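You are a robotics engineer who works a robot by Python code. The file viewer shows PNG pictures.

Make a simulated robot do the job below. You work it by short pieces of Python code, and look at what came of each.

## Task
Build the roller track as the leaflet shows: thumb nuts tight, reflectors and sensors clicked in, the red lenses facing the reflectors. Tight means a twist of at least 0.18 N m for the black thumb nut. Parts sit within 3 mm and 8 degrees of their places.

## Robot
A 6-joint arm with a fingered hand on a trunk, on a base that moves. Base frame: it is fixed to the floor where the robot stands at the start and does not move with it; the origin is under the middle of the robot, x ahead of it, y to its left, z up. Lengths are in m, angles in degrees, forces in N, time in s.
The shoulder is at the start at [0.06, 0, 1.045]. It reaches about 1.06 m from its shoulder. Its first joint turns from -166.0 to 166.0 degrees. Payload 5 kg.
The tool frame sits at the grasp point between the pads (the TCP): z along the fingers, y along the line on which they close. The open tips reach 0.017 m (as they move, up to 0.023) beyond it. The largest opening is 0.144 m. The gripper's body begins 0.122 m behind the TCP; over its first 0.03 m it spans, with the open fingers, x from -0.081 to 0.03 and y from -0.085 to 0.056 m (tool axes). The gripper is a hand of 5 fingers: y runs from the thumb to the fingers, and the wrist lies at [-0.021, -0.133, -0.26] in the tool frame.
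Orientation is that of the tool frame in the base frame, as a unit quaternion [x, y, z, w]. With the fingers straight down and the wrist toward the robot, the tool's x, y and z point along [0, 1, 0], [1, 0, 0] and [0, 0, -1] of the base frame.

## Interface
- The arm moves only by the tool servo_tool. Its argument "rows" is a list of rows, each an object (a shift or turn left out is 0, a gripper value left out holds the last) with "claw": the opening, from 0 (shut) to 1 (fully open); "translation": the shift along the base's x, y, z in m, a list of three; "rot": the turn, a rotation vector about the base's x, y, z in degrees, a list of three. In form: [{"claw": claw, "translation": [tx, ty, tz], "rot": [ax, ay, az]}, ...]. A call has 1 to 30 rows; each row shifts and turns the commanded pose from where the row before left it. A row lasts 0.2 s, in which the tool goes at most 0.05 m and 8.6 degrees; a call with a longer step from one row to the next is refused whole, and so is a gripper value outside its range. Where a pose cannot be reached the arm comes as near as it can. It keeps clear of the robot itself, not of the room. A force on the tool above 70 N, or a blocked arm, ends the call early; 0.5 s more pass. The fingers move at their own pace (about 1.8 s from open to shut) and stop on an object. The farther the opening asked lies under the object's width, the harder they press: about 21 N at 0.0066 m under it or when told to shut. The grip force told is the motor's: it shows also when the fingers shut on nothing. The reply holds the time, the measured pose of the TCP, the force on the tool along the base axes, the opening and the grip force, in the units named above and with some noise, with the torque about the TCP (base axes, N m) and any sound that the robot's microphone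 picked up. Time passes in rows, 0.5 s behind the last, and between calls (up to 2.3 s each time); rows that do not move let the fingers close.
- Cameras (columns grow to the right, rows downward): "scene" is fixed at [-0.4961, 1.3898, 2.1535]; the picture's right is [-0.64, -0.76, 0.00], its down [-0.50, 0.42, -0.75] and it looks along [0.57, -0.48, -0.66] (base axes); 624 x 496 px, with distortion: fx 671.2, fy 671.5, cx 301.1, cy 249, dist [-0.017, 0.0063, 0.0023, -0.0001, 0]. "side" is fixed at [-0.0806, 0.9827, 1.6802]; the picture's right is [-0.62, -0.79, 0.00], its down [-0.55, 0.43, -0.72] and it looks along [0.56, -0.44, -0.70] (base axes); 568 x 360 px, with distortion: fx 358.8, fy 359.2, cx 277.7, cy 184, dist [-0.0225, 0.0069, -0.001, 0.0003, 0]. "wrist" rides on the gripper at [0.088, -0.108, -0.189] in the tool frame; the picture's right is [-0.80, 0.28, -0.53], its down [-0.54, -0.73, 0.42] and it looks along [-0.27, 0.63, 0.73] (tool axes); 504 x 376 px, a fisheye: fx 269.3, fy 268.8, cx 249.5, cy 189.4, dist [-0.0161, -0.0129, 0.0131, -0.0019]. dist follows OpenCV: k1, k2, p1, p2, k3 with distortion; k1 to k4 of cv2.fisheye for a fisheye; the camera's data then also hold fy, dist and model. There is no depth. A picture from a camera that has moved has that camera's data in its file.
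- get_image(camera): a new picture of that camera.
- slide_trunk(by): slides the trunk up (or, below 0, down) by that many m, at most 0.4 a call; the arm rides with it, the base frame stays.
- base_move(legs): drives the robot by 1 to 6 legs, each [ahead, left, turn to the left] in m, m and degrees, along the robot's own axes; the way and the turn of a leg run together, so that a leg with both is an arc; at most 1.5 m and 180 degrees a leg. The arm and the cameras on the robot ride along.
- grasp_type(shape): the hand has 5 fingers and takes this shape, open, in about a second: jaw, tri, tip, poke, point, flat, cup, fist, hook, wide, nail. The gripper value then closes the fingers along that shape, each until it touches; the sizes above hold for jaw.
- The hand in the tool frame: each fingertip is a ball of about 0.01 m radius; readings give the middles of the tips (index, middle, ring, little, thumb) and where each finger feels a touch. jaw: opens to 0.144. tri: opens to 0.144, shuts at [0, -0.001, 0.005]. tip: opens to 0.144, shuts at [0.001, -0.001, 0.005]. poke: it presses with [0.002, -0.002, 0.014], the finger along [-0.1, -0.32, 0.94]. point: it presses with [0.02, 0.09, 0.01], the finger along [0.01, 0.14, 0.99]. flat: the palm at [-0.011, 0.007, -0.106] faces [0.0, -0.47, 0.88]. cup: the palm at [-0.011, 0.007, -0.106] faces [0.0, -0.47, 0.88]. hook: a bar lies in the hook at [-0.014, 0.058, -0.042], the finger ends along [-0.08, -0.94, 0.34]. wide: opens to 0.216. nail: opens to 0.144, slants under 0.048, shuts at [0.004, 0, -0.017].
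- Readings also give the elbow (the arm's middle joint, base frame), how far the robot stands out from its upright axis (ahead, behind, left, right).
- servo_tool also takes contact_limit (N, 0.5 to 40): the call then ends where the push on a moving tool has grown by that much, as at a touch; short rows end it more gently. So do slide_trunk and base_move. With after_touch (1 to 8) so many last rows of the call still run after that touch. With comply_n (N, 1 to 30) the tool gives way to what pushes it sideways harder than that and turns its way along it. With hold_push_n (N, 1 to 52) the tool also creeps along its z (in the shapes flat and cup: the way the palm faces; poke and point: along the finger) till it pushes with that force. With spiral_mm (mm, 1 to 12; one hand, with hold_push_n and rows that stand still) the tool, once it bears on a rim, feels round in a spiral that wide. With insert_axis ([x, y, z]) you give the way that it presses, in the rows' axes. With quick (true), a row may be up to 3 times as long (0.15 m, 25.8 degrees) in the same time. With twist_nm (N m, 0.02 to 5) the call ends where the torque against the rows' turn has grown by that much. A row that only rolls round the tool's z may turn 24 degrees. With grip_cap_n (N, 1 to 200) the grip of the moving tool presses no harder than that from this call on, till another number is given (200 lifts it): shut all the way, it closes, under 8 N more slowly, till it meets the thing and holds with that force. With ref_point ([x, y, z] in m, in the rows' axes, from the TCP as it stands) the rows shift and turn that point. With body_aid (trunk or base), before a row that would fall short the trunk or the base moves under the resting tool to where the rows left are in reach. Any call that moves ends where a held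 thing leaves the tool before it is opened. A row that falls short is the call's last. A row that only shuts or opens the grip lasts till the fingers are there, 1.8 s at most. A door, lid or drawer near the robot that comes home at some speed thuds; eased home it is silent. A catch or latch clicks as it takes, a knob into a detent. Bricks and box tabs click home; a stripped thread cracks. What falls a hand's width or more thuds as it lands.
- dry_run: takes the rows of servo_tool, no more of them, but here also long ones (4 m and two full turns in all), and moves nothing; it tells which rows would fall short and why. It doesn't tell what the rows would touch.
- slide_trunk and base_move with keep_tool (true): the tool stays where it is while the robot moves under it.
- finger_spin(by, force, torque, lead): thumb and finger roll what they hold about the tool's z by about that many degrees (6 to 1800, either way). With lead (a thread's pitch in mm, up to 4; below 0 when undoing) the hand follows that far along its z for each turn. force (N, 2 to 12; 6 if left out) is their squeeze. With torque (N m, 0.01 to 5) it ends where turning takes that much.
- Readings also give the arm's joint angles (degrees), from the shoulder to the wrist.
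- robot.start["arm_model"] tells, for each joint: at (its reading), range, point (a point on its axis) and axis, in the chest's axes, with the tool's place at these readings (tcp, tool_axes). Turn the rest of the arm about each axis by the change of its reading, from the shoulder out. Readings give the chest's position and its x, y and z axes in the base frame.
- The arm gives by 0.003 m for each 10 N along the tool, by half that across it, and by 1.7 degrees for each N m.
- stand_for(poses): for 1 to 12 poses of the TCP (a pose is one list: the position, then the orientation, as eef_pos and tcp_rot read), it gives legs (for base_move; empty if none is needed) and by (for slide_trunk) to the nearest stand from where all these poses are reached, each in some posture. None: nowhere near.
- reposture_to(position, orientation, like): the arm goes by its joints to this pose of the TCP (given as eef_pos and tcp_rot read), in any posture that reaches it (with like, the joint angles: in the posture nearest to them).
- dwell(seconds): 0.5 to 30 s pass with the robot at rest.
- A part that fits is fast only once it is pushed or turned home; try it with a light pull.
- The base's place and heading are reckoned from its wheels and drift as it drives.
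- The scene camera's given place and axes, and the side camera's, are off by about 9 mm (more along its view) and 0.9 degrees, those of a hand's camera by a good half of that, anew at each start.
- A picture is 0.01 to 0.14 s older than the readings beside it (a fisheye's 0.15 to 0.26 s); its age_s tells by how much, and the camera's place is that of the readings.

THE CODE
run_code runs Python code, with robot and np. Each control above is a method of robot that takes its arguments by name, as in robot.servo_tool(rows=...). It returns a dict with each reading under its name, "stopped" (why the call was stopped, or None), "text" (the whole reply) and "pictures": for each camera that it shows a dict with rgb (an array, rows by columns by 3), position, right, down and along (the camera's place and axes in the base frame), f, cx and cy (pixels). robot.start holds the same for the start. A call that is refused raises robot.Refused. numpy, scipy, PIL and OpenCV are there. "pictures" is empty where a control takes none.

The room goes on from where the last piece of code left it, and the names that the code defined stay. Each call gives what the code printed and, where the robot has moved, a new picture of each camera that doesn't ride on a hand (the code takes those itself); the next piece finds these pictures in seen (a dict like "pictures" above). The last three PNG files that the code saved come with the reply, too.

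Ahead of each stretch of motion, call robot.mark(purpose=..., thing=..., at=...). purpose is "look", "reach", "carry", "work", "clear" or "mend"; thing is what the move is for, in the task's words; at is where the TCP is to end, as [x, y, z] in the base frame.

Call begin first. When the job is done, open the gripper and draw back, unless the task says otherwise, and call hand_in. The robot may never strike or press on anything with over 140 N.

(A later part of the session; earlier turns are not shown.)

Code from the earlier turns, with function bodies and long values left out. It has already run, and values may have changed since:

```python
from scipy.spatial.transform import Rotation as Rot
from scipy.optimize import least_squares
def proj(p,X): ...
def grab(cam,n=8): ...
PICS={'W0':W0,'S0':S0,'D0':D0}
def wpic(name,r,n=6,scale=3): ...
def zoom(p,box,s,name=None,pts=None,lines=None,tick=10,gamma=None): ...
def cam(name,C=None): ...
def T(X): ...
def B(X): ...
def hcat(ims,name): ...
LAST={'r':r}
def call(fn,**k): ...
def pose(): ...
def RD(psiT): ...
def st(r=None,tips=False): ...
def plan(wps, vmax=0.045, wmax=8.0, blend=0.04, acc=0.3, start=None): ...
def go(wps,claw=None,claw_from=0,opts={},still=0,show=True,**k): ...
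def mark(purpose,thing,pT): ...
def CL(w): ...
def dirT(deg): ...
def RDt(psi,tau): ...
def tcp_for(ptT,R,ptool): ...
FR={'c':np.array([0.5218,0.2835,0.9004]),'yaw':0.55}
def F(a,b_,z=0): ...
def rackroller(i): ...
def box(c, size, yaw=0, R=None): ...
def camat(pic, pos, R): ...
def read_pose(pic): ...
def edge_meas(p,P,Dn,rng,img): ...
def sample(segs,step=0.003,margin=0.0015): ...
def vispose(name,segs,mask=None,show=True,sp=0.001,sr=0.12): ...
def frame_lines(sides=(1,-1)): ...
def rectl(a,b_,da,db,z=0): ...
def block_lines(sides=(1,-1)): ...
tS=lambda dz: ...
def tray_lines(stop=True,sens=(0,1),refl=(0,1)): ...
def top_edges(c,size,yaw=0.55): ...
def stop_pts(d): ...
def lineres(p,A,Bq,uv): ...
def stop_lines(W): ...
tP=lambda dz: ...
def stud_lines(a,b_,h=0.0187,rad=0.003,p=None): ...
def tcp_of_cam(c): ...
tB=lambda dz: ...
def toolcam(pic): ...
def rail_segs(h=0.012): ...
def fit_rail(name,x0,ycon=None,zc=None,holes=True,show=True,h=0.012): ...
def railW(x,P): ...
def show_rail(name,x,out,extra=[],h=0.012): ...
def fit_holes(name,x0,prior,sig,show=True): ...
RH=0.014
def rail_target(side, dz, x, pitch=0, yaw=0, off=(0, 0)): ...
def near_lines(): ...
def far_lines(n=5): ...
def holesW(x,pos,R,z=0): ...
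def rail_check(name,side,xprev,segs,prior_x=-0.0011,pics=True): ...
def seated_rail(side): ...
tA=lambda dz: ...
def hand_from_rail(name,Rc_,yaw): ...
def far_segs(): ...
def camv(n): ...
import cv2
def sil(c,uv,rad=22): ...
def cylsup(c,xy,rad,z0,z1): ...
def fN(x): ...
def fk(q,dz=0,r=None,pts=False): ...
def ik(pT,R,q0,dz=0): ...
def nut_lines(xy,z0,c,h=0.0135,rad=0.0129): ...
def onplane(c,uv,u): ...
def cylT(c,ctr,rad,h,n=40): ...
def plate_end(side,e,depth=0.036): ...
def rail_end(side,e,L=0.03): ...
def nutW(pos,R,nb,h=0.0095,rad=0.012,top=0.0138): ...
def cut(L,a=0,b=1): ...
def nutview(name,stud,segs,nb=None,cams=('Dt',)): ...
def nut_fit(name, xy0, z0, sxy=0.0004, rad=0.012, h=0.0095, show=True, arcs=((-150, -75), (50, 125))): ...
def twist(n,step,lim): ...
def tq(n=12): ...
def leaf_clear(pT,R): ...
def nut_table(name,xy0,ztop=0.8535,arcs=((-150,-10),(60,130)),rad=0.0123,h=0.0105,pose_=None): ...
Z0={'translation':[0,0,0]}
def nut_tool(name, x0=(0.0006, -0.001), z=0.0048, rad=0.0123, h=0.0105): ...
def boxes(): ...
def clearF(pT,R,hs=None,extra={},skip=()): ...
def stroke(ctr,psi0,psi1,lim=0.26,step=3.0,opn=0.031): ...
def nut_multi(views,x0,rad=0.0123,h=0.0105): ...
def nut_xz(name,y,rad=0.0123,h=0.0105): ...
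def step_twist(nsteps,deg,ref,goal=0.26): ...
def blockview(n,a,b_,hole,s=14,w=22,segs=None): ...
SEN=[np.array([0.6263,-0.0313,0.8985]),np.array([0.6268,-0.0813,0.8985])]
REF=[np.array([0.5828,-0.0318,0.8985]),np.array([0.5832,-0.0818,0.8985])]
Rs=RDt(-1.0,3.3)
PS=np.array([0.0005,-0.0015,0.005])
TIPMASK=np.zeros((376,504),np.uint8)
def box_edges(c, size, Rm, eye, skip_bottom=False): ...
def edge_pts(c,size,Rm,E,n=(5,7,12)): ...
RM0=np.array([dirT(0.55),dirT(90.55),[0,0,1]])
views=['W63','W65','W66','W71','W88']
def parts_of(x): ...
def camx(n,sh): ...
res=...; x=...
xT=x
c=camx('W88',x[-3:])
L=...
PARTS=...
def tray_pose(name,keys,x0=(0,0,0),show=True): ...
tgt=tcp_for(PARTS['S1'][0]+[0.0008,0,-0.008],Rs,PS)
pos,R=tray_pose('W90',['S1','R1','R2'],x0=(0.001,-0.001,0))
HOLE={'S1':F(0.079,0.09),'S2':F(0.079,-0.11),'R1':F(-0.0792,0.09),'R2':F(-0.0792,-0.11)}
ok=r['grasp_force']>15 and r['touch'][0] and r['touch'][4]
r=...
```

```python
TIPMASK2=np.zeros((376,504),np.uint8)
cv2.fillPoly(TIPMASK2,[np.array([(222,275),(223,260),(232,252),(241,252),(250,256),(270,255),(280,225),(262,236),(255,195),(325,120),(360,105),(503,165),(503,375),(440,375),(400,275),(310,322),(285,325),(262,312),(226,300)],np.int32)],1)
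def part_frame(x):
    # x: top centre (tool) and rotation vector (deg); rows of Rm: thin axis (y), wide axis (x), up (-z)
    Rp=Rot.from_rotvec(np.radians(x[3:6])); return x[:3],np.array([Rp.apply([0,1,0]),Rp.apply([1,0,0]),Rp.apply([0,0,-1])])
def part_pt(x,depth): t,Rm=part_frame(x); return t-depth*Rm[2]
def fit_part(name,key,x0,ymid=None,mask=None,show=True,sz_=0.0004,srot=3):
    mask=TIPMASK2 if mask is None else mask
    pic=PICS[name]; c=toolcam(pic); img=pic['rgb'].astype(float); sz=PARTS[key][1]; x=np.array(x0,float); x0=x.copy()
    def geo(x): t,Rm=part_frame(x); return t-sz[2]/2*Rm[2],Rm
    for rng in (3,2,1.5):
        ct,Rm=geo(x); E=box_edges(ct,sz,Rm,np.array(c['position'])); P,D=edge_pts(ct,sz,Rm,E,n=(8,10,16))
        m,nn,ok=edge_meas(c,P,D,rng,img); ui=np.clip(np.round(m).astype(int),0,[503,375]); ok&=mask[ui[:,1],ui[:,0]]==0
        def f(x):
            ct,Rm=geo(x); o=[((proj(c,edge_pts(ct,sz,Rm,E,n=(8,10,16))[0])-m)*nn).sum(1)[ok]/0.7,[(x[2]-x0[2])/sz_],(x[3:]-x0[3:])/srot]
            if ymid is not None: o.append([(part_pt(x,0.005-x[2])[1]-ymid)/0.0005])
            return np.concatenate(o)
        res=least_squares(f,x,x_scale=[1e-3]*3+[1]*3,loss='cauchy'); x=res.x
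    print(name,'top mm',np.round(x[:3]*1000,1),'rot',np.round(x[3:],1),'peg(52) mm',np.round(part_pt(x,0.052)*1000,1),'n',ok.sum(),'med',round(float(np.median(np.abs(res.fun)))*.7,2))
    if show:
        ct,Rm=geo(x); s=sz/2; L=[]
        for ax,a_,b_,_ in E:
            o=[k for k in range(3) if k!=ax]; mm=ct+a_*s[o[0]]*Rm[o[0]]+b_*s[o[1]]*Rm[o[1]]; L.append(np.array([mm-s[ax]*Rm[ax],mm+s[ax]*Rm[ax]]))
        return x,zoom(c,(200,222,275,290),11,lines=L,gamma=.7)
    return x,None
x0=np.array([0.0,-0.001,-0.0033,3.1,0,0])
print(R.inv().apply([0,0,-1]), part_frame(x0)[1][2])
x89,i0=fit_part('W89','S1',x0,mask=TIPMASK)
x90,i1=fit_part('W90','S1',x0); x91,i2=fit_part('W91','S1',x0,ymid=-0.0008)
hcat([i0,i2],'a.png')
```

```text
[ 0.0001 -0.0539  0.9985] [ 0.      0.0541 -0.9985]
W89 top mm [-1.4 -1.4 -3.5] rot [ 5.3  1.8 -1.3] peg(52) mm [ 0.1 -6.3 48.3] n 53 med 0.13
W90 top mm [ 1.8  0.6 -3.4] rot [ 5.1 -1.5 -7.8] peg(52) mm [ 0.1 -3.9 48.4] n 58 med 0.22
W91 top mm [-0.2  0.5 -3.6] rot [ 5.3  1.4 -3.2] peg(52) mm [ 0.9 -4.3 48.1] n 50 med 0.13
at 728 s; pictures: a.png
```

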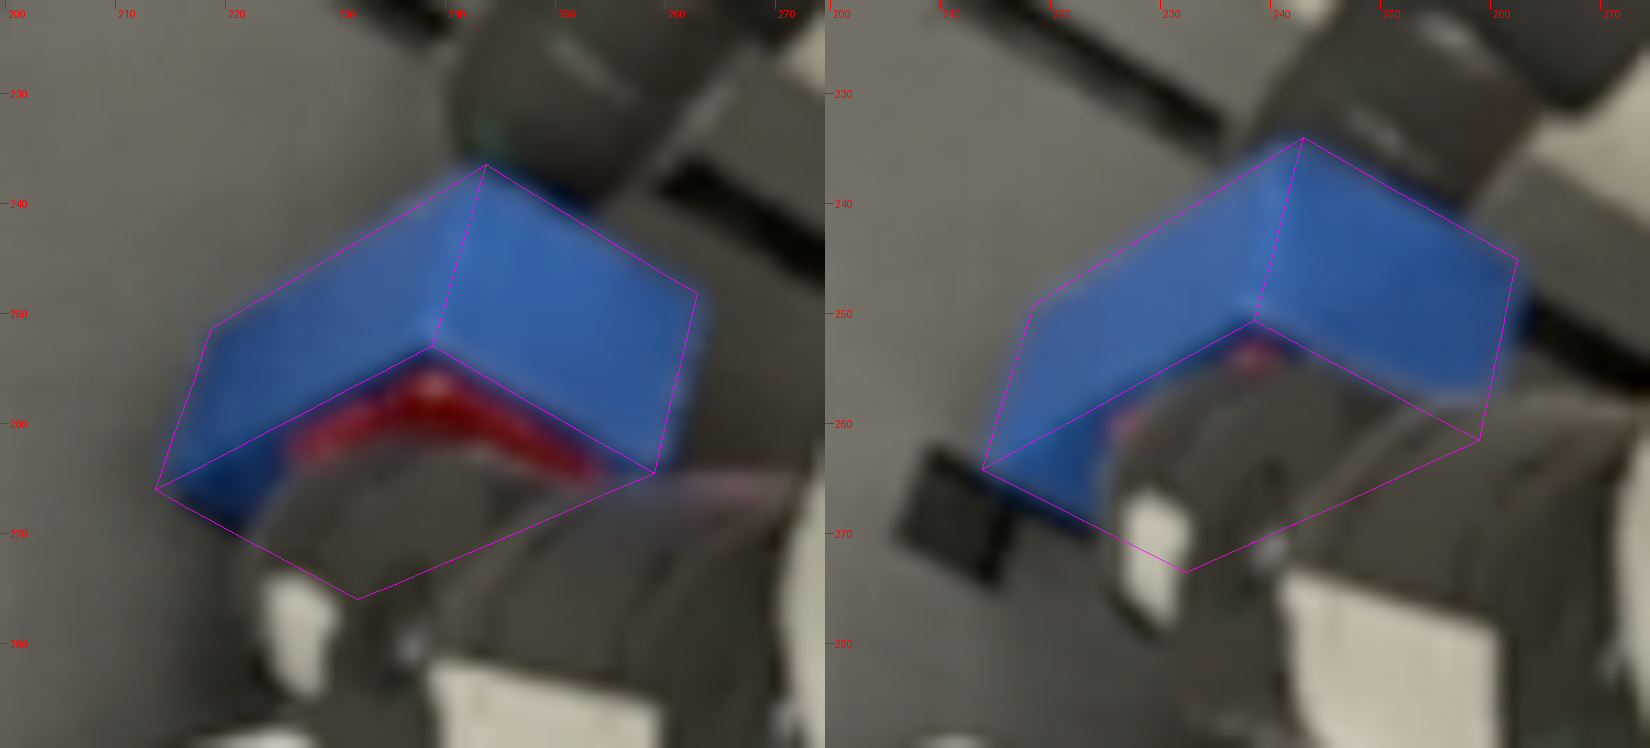

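```python
for k in PARTS: PARTS[k][1][2]=0.0435
x89,i0=fit_part('W89','S1',x0,mask=TIPMASK)
x91,i2=fit_part('W91','S1',x0,ymid=-0.0008)
def part_target(x,key,dz,Lp=0.054,yaw=0):
    # hand pose that holds the part upright with its peg's tip dz over the block
    Rr=RD(FR['yaw']+yaw); Rt=Rr*Rot.from_rotvec(np.radians(x[3:6])).inv()
    return tcp_for(HOLE[key]+[0,0,dz],Rt,part_pt(x,Lp)),Rt
xs1=x91.copy(); xs1[3:5]=x91[3:5]-(x89[3:5]-[3.1,0])*0.5
tp,Rt=part_target(xs1,'S1',0.008); print(tp,np.degrees((Rt*pose()[1].inv()).as_rotvec()))
p0=T(pose()[0])
wps=[(p0+[0.001,0.004,0.06],None),((0.625,0.11,0.99),Rt),((tp[0]+0.004,tp[1]-0.02,0.985),Rt),(tp,Rt)]
vm=[0.03,0.04,0.04,0.012]
r=go(wps,vmax=vm,blend=0.035,acc=0.3); st(r,tips=True)
q=wpic('W92',r)
```

```text
W89 top mm [-1.7 -1.3 -3.4] rot [ 3.1  0.3 -1. ] peg(52) mm [-1.4 -4.1 48.5] n 50 med 0.2
W91 top mm [-0.3  0.4 -3.5] rot [ 2.3 -0.3 -3.2] peg(52) mm [-0.7 -1.7 48.5] n 51 med 0.11
[0.6004 0.3746 0.9578] [ 0.3503  0.9504 -1.6248]
t 732.8 T [0.6002 0.374  0.9572] psi -2.26 zax [2.14 0.58] F [-0.3 -1.3 -0.1] M [-0.003 -0.01   0.   ] w 0.0107 gf 20.8 stop None
    | touch: [[0.0012, 0.0072, 0.0049], -, -, -, [0.0006, -0.0094, 0.0053]]
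    | joints allow a turn about the tool's z of: [130.0, 0.0]
t 732.8 T [0.6002 0.374  0.9572] psi -2.26 zax [2.14 0.58] F [-0.3 -1.3 -0.1] M [-0.003 -0.01   0.   ] w 0.0107 gf 20.8 stop None
    | touch: [[0.0012, 0.0072, 0.0049], -, -, -, [0.0006, -0.0094, 0.0053]]
    | joints allow a turn about the tool's z of: [130.0, 0.0]
    tips [[0.0011, 0.0143, 0.0056], [-0.0116, -0.0029, -0.0834], [-0.036, -0.0051, -0.0925], [-0.0529, -0.0068, -0.1008], [-0.0009, -0.0164, 0.0043]] q [-2.0, -0.2, 0.0, 109.2, -13.3, 36.9, -2.8]
at 733 s; pictures: scene, side, W92.png
```

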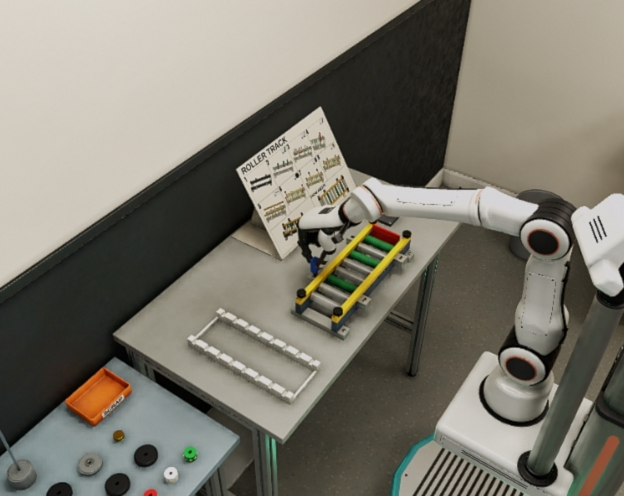

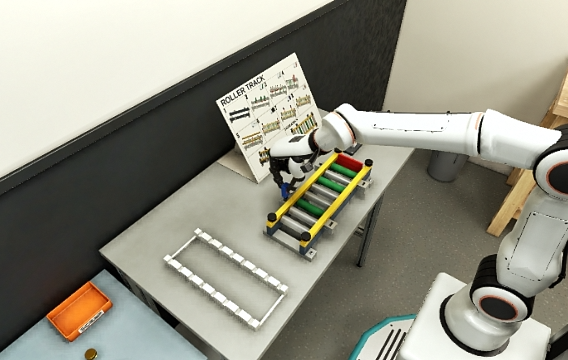

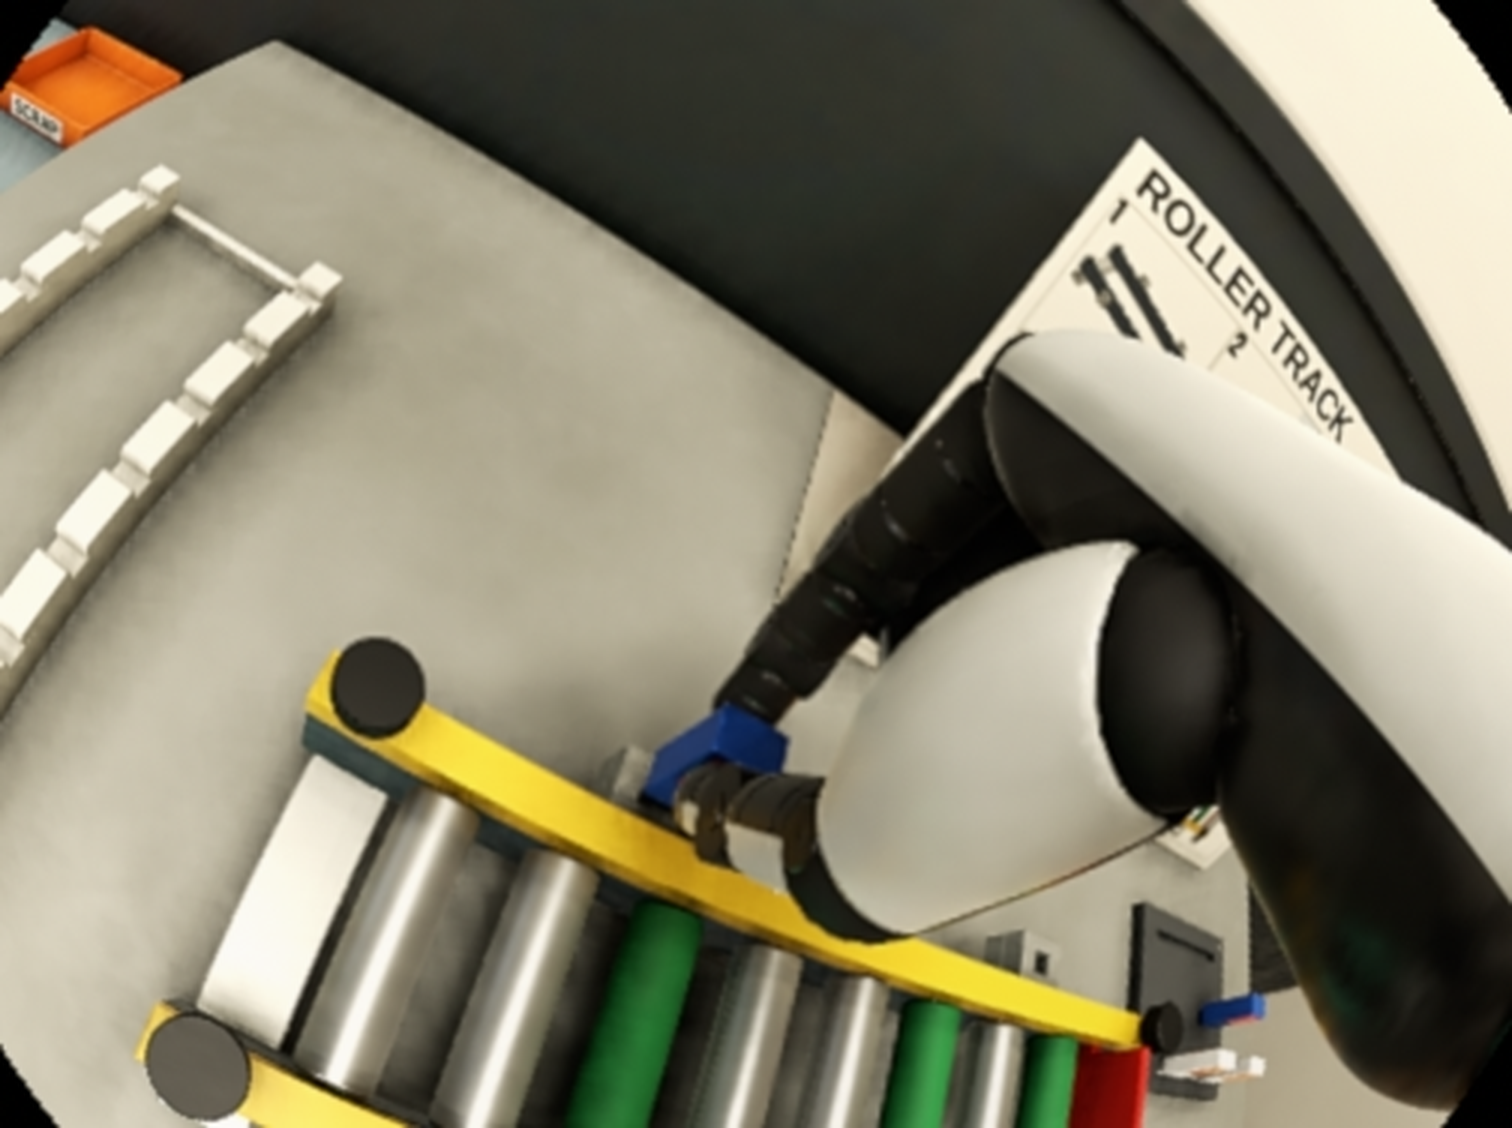

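```python
segsS1=[B([F(0.078,0.104),F(0.092,0.104),F(0.092,0.098)]),B([F(0.048,0.2,-0.003),F(0.048,0.2,-0.034)]),B([F(0.048,0.198,0),F(0.048,0.17,0)]),B([F(0.064,0.16,RH),F(0.064,0.11,RH)]),
        B([F(0.048,0.2,RH),F(0.064,0.2,RH)]),B([F(0.076,-0.096),F(0.092,-0.096),F(0.092,-0.124),F(0.076,-0.124)]),B([F(0.064,-0.06,RH),F(0.064,-0.09,RH)]),B([F(0.064,-0.13,RH),F(0.064,-0.165,RH)]),
        B([F(-0.048,0.165,RH),F(-0.048,0.135,RH)]),B([F(-0.048,0.2,RH),F(-0.064,0.2,RH)])]
def part_lines(x,key,pos,R,Lp=0.054):
    t,Rm=part_frame(x); sz=PARTS[key][1]; M=T(R.apply(Rm)); pg=[0.010,0.010] if key[0]=='S' else [0.006,0.016]
    return box(T(pos+R.apply(t-sz[2]/2*Rm[2])),sz,R=M)+box(T(pos+R.apply(t-(sz[2]+Lp)/2*Rm[2])),pg+[Lp-sz[2]],R=M)
def part_check(name,key,segs,xprev,Lp=0.054,pics=True):
    r=LAST['r']; q=wpic(name,r); p,pos,R=vispose(name,segs,sr=0.05,mask=TIPMASK2)
    tch=r['touch']; ym=(tch[0][1]+tch[4][1])/2 if tch[0] and tch[4] else None
    x,im=fit_part(name,key,xprev,ymid=ym,srot=2)
    e=T(pos+R.apply(part_pt(x,Lp)))-HOLE[key]; up=T(R.apply(part_frame(x)[1][2])); ax=T(R.apply(part_frame(x)[1][0]))
    print('peg tip - hole mm',np.round(e*1000,1),'lean deg (v,u)',np.round(np.degrees(up[:2]),1),'yaw',round(np.degrees(np.arctan2(ax[1],ax[0]))-FR['yaw'],1),'top z',round(T(pos+R.apply(x[:3]))[2],4))
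    if pics:
        PICS['St']=grab('scene',16);PICS['Dt']=grab('side',16); a=0.079 if key[0]=='S' else -0.0792; b_=0.09 if key[1]=='1' else -0.11
        hl=[rectl(np.sign(a)*0.078,b_,0.014,0.014),rectl(a,b_,*((0.0055,0.0055) if key[0]=='S' else (0.0035,0.0085)))]
        L=part_lines(x,key,pos,R,Lp)+hl
        ims=[zoom(p,(195,222,275,292),9,lines=L+segs,gamma=.65)]
        for n in ('St','Dt'):
            c=cam(n); uv=proj(c,[B(HOLE[key]+[0,0,0.025])])[0].astype(int)
            ims.append(zoom(c,(uv[0]-12,uv[1]-17,uv[0]+12,uv[1]+16),19,lines=L,gamma=.65,tick=0))
        hcat(ims,name+'.png')
    return x,pos,R,e
x92,pos,R,e=part_check('W92','S1',segsS1,x91)
ims=[]
for n in ('St','Dt'):
    c=cam(n); uv=proj(c,[B(HOLE['S1']+[0,0,0.025])])[0].astype(int)
    ims.append(zoom(c,(uv[0]-12,uv[1]-17,uv[0]+12,uv[1]+16),22,gamma=.65))
hcat(ims,'b.png')
```

```text
W92 n 82 med 0.14 shift mm [-0.62  0.61 -0.22] deg [-0.01  0.    0.08] TCP [0.5996 0.3751 0.9574]
W92 top mm [ 0.   0.4 -3.6] rot [ 2.2 -1.  -0.2] peg(52) mm [-0.9 -1.6 48.4] n 54 med 0.15
peg tip - hole mm [-0.9  0.4  7.6] lean deg (v,u) [0.  0.4] yaw -2.6 top z 0.9609
at 733 s; pictures: W92.png, b.png
```

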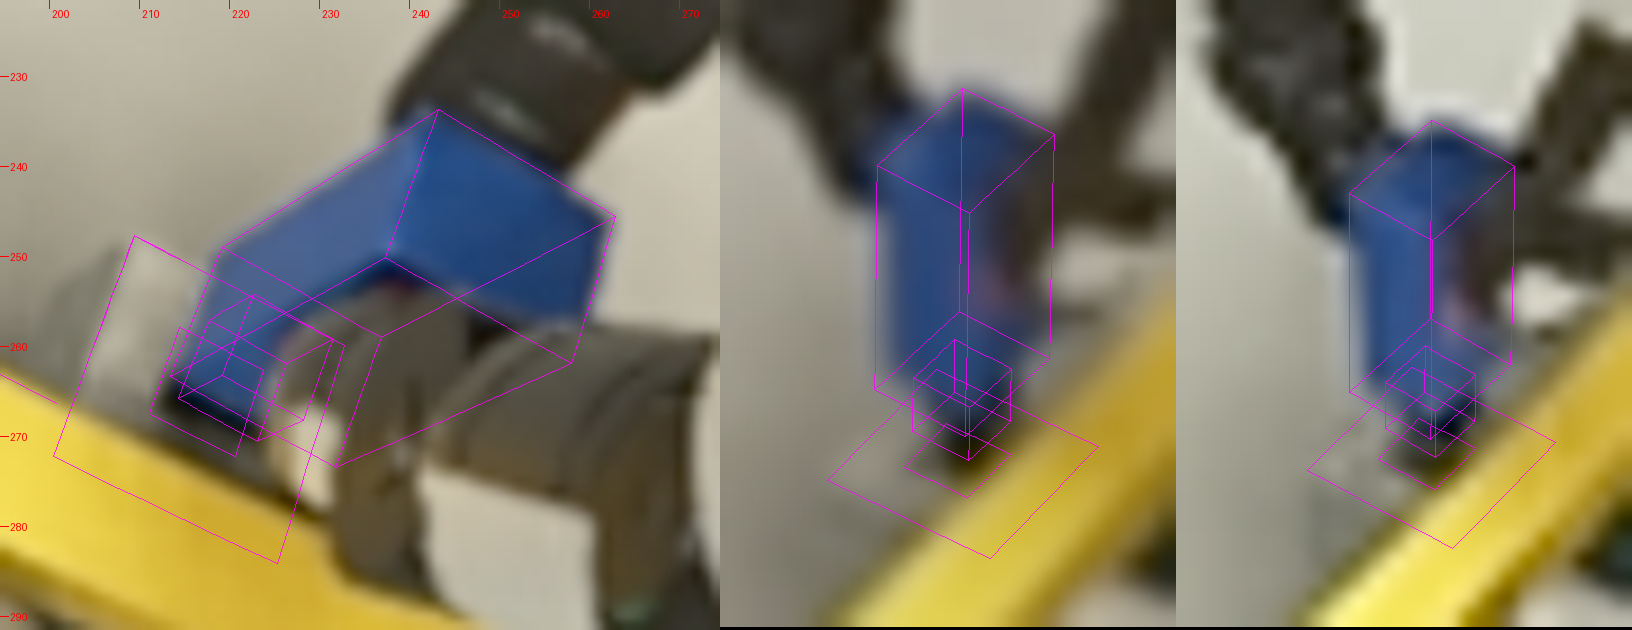

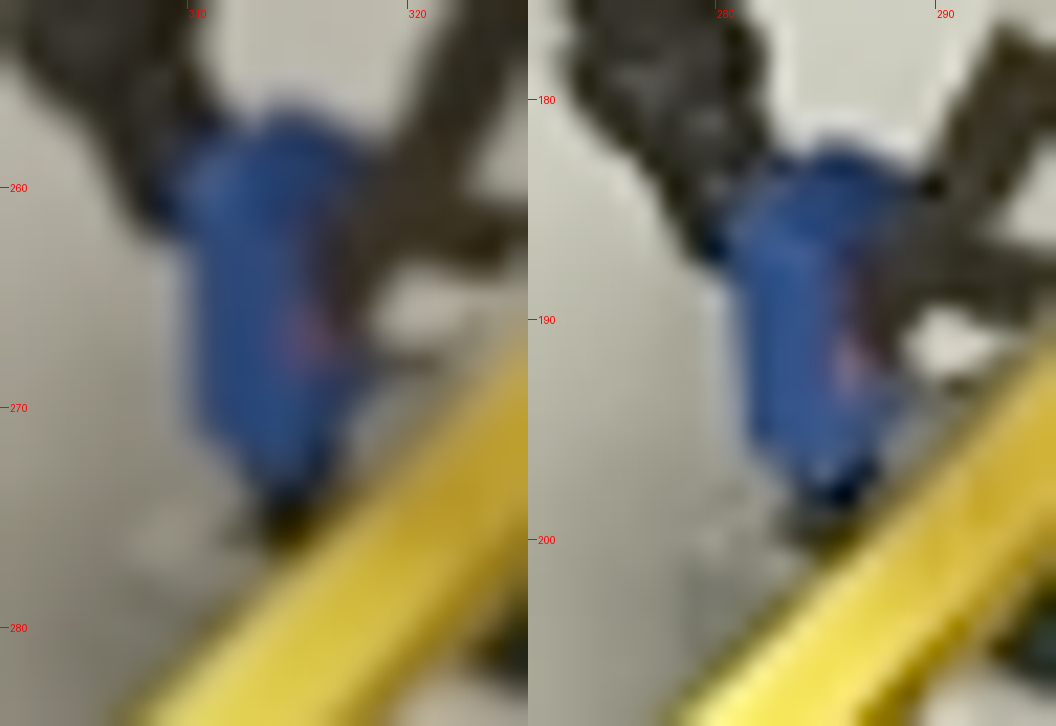

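```python
x93,pos,R,e=part_check('W93','S1',segsS1,x92)
st(LAST['r'],tips=True); print(LAST['r']['touch'])
```

```text
W93 n 79 med 0.14 shift mm [-0.62  0.6  -0.24] deg [-0.01  0.    0.07] TCP [0.5995 0.3751 0.9573]
W93 top mm [ 0.   0.3 -3.6] rot [ 2.2 -1.   0.1] peg(52) mm [-0.9 -1.6 48.3] n 53 med 0.12
peg tip - hole mm [-0.9  0.5  7.7] lean deg (v,u) [-0.   0.4] yaw -2.9 top z 0.961
t 732.8 T [0.6002 0.374  0.9572] psi -2.26 zax [2.14 0.58] F [-0.3 -1.3 -0.1] M [-0.003 -0.01   0.   ] w 0.0107 gf 20.8 stop None
    | touch: [[0.0012, 0.0072, 0.0049], -, -, -, [0.0006, -0.0094, 0.0053]]
    | joints allow a turn about the tool's z of: [130.0, 0.0]
    tips [[0.0011, 0.0143, 0.0056], [-0.0116, -0.0029, -0.0834], [-0.036, -0.0051, -0.0925], [-0.0529, -0.0068, -0.1008], [-0.0009, -0.0164, 0.0043]] q [-2.0, -0.2, 0.0, 109.2, -13.3, 36.9, -2.8]
[[0.0012, 0.0072, 0.0049], None, None, None, [0.0006, -0.0094, 0.0053]]
at 733 s; pictures: W93.png
```

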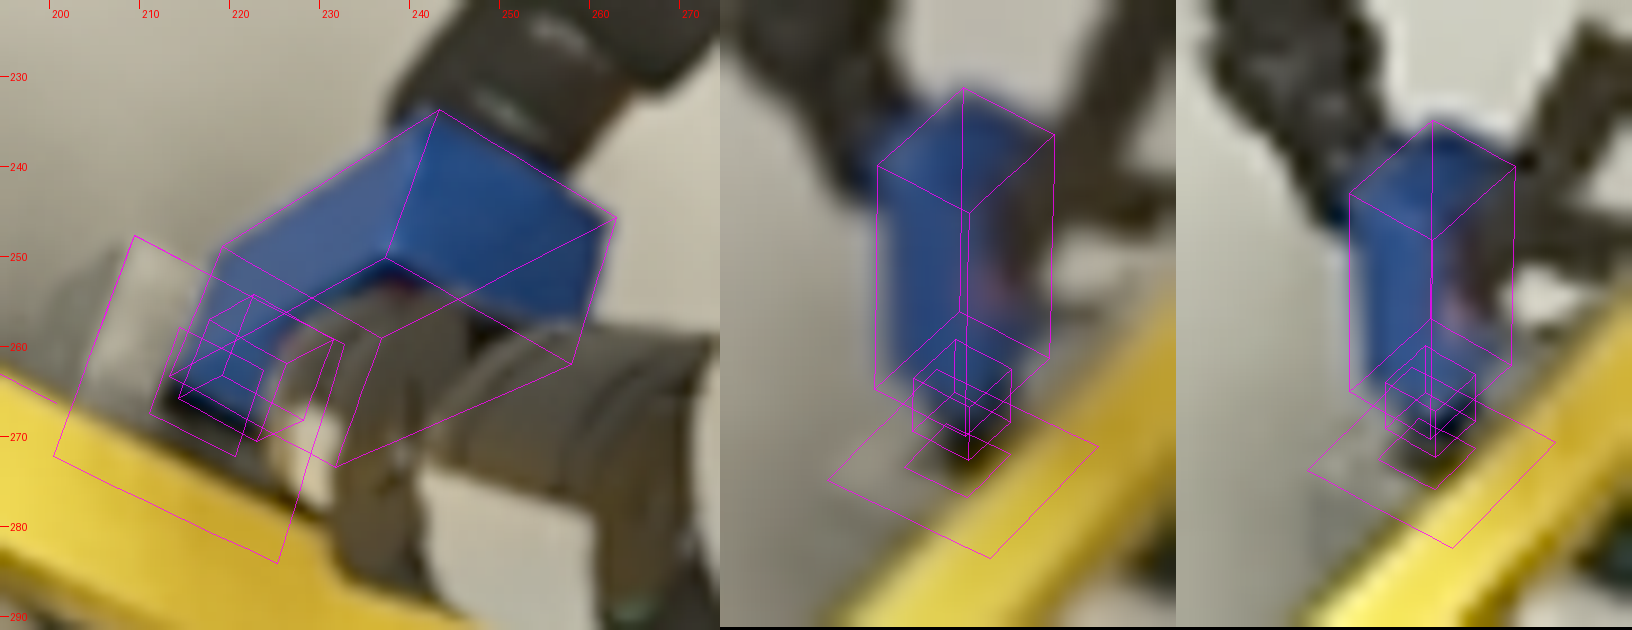

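```python
pT=T(pos); R2=Rot.from_euler('z',2.0,degrees=True)*R
mark('work','blue sensor 1',[pT[0]+0.0007,pT[1]-0.0003,0.9395])
r=go([(pT+[0.0007,-0.0003,-0.004],R2),(pT+[0.0007,-0.0003,-0.0185],R2)],start=(pos,R),vmax=0.0015,wmax=1.0,blend=0.001,acc=0.5,opts=dict(contact_limit=3))
x94,pos,R,e=part_check('W94','S1',segsS1,x93)
```

```text
t 735.9 T [0.6011 0.3733 0.9387] psi -0.47 zax [2.38 0.66] F [-0.1 -0.7  0.2] M [-0.01  -0.039  0.01 ] w 0.0107 gf 20.9 stop None
    | touch: [[0.0013, 0.0077, 0.0048], -, -, -, [0.0008, -0.0086, 0.0043]]
    | joints allow a turn about the tool's z of: [0.0, 0.0]
W94 n 77 med 0.12 shift mm [0.28 0.14 1.42] deg [-0.01 -0.    0.09] TCP [0.6014 0.374  0.9401]
W94 top mm [ 0.1  0.1 -3.7] rot [ 1.3 -1.   0.5] peg(52) mm [-0.8 -1.  48.3] n 56 med 0.13
peg tip - hole mm [ 1.8 -0.4 -9.5] lean deg (v,u) [-1.1  0.4] yaw -1.5 top z 0.9438
at 736 s; pictures: scene, side, W94.png
```

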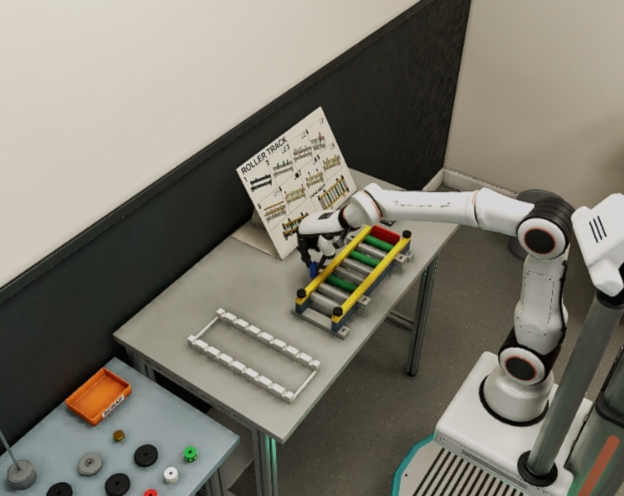

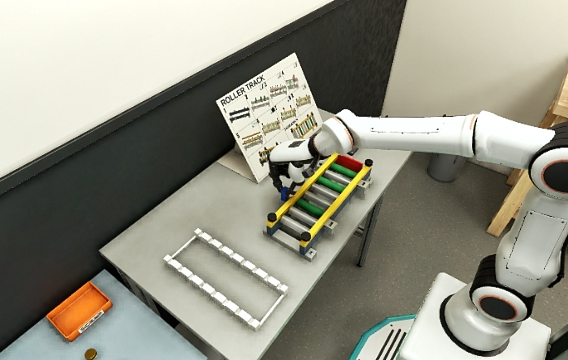

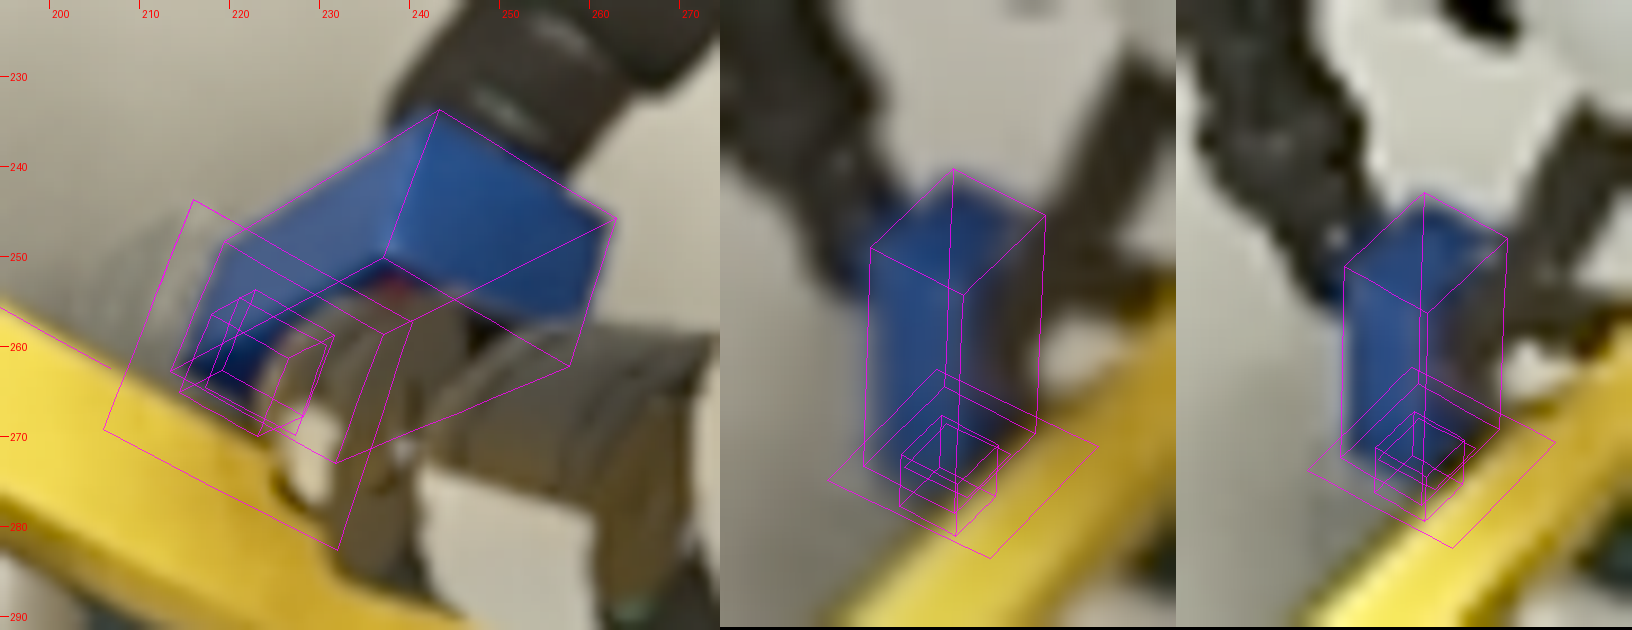

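```python
r=call('servo_tool',rows=[{'translation':[0,0,-0.001]}]*12+[Z0]*2,contact_limit=15); st(r)
x95,pos,R,e=part_check('W95','S1',segsS1,x94)
```

```text
t 739.2 T [0.6027 0.3736 0.9372] psi -0.54 zax [2.86 0.59] F [-2.4 -0.4  3.2] M [-0.032 -0.002  0.01 ] w 0.0108 gf 21.3 stop stopped in row 14: the force on the tool changed by as much as was asked; the commanded pose now lies on the row's line, as far along as the tool got
    | mean force: [-2.33, -0.57, 15.02]
    | touch: [[0.0016, 0.0075, 0.0051], -, -, -, [0.0016, -0.0092, 0.005]]
    | joints allow a turn about the tool's z of: [0.0, 0.0]
    | heard: snap
    | stopped in row 14: the force on the tool changed by as much as was asked; the commanded pose now lies on the row's line, as far along as the tool got
W95 n 77 med 0.11 shift mm [-0.34  0.1  -0.47] deg [-0.01  0.    0.06] TCP [0.602  0.3738 0.9366]
W95 top mm [ 0.4 -0.3 -3.8] rot [ 2.7 -1.   1.3] peg(52) mm [-0.5 -2.7 48.1] n 57 med 0.17
peg tip - hole mm [  1.   -0.4 -12.9] lean deg (v,u) [-0.1  0.4] yaw -2.4 top z 0.9404
at 739 s; pictures: scene, side, W95.png
```

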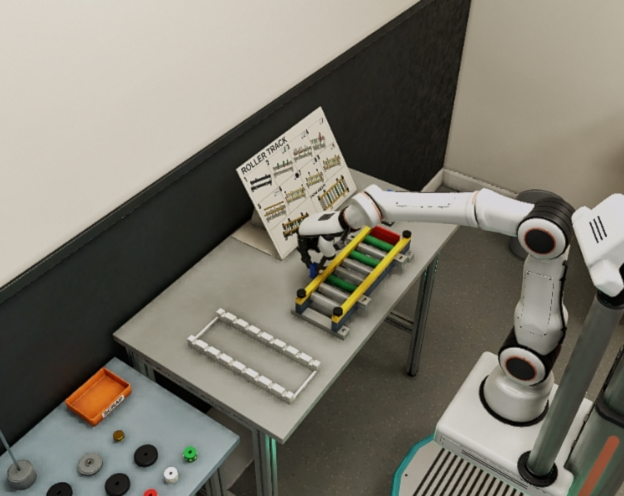

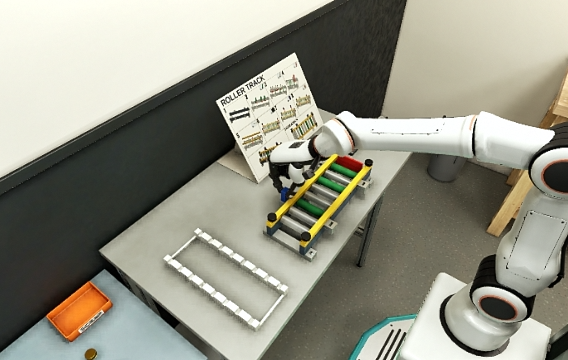

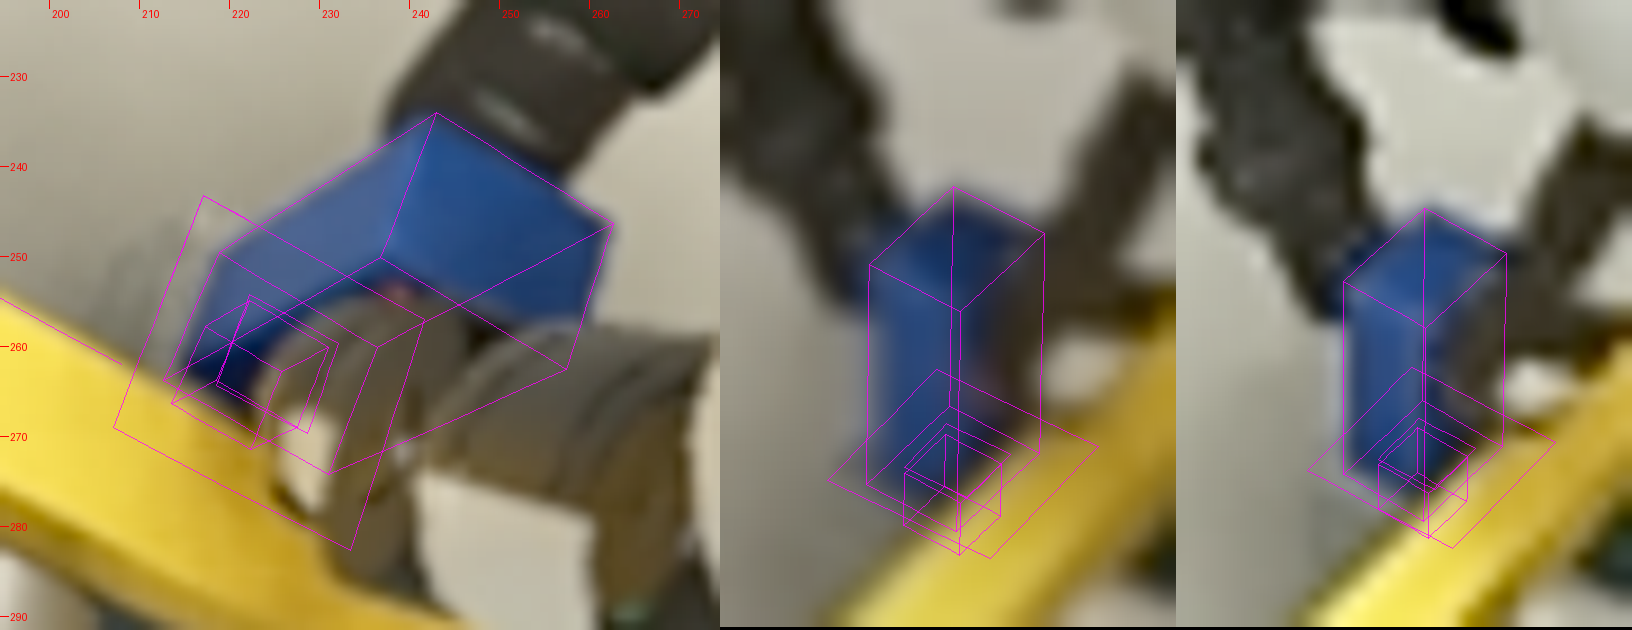

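```python
r=call('servo_tool',rows=[{'translation':[0,0,0.0008]}]*4+[Z0]*3,contact_limit=7); st(r)
x96,pos,R,e=part_check('W96','S1',segsS1,x95,pics=False)
```

```text
t 740.7 T [0.6029 0.3734 0.9374] psi -0.38 zax [2.54 0.64] F [-3.   0.8 -2.8] M [ 0.    0.   -0.01] w 0.0113 gf 21.0 stop None
    | mean force: [-2.88, -0.1, -2.86]
    | touch: [[0.0006, 0.0073, 0.0047], -, -, -, [0.0004, -0.0093, 0.0037]]
    | joints allow a turn about the tool's z of: [0.0, 0.0]
W96 n 78 med 0.14 shift mm [-0.01  0.37 -0.19] deg [-0.01  0.    0.04] TCP [0.6021 0.3736 0.937 ]
W96 top mm [ 0.8 -0.6 -3.9] rot [ 2.9 -1.2  1.8] peg(52) mm [-0.2 -3.3 48.1] n 56 med 0.15
peg tip - hole mm [  0.3  -0.3 -12.5] lean deg (v,u) [0.4 0.5] yaw -2.8 top z 0.9408
at 741 s; pictures: scene, side, W96.png
```

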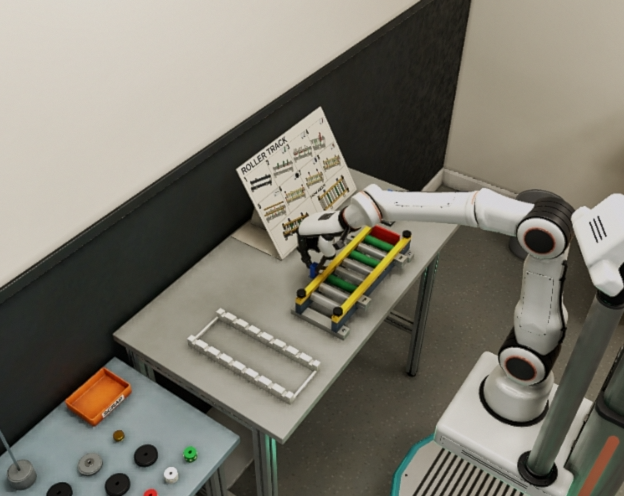

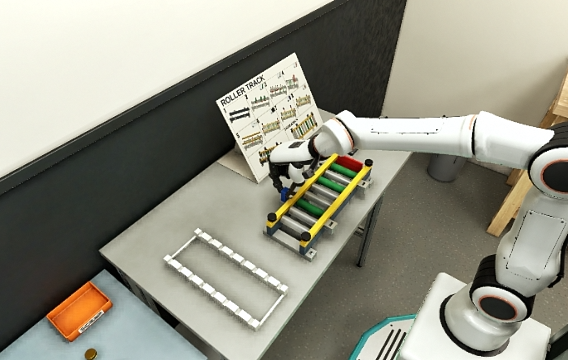

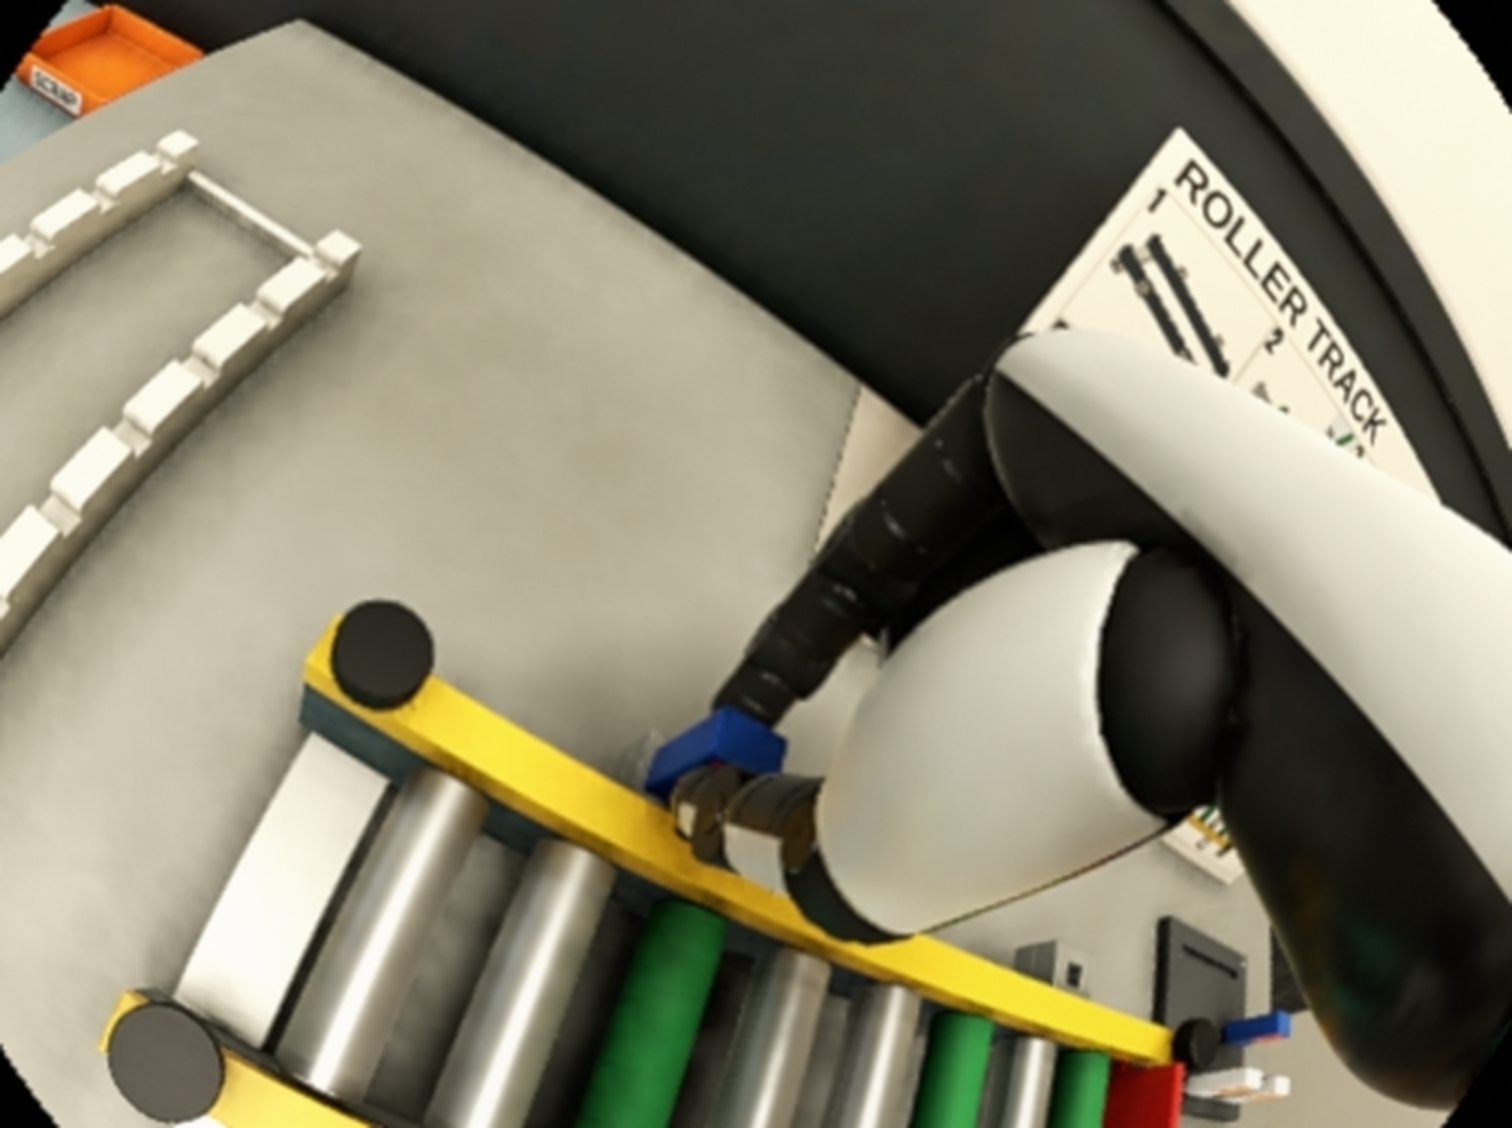

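```python
Rs=RDt(-1.0,3.3); PS=[0.0005,-0.0015,0.005]
top=PARTS['S2'][0]; tg=tcp_for(top+[0.0008,0,-0.008],Rs,PS); print(tg)
above=np.array([tg[0]-0.0015,tg[1]+0.001,0.923])
p0=T(pose()[0])
wps=[(p0+[-0.0005,0,0.043],None),(np.array([above[0],above[1],0.975]),Rs),(above,Rs)]
pl,_,_=plan(wps,vmax=[0.02,0.045,0.02],blend=[0.012,0.04])
for pp,RR,s in pl: print(np.round(T(pp),3),end=' ')
```

```text
[ 0.6291 -0.0827  0.8944]
[0.603 0.373 0.943] [0.603 0.373 0.955] [0.602 0.373 0.973] [0.604 0.339 0.98 ] [0.607 0.295 0.979] [0.609 0.25  0.979] [0.612 0.206 0.978] [0.614 0.162 0.978] [0.617 0.118 0.977] [0.619 0.074 0.977] [0.621 0.029 0.976] [ 0.624 -0.015  0.976] [ 0.626 -0.059  0.975] [ 0.628 -0.081  0.958] [ 0.628 -0.082  0.941] [ 0.628 -0.082  0.929] [ 0.628 -0.082  0.923]
at 741 s; pictures: none, as the robot has not moved
```

```python
print(min(leaf_clear(T(pp),RR) for pp,RR,s in pl))
mark('clear','blue sensor 1',p0+[0,0,0.04])
r=call('servo_tool',rows=[{'claw':CL(0.023)}]); st(r)
mark('reach','blue sensor 2',tg)
p0=T(pose()[0]); wps[0]=(p0+[-0.0005,0,0.043],None)
r=go(wps,vmax=[0.02,0.045,0.02],blend=[0.012,0.04])
wpic('W97',r); pos,R=tray_pose('W97',['S2','R2','R1'],x0=(0.0015,-0.001,0)); print(r['fingertips'])
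```

```text
(0.101, [0.0, 0.029, 0.006])
t 742.2 T [0.6017 0.373  0.9387] psi -0.54 zax [2.77 0.52] F [-0.2  0.1 -0.2] M [-0.003 -0.01  -0.05 ] w 0.025 gf 0.1 stop None
    | mean force: [-0.96, 0.04, -0.68]
    | joints allow a turn about the tool's z of: [0.0, 0.0]
t 746.6 T [ 0.6279 -0.0822  0.9206] psi -1.10 zax [3.44 0.  ] F [-0.2 -1.   0. ] M [ 0.019 -0.005  0.   ] w 0.0256 gf 0.0 stop None
    | joints allow a turn about the tool's z of: [120.0, -40.0]
W97 shift [ 1.  -1.2  2.3] TCP [ 0.629  -0.0837  0.923 ] med 0.26 {'S2': [1.5, -3.4, 25.6]}
[[-0.0004, 0.0214, 0.0058], [-0.0119, -0.0047, -0.0672], [-0.0353, -0.0104, -0.0778], [-0.0517, -0.0106, -0.0876], [0.0005, -0.023, 0.0036]]
at 747 s; pictures: scene, side, W97.png
```

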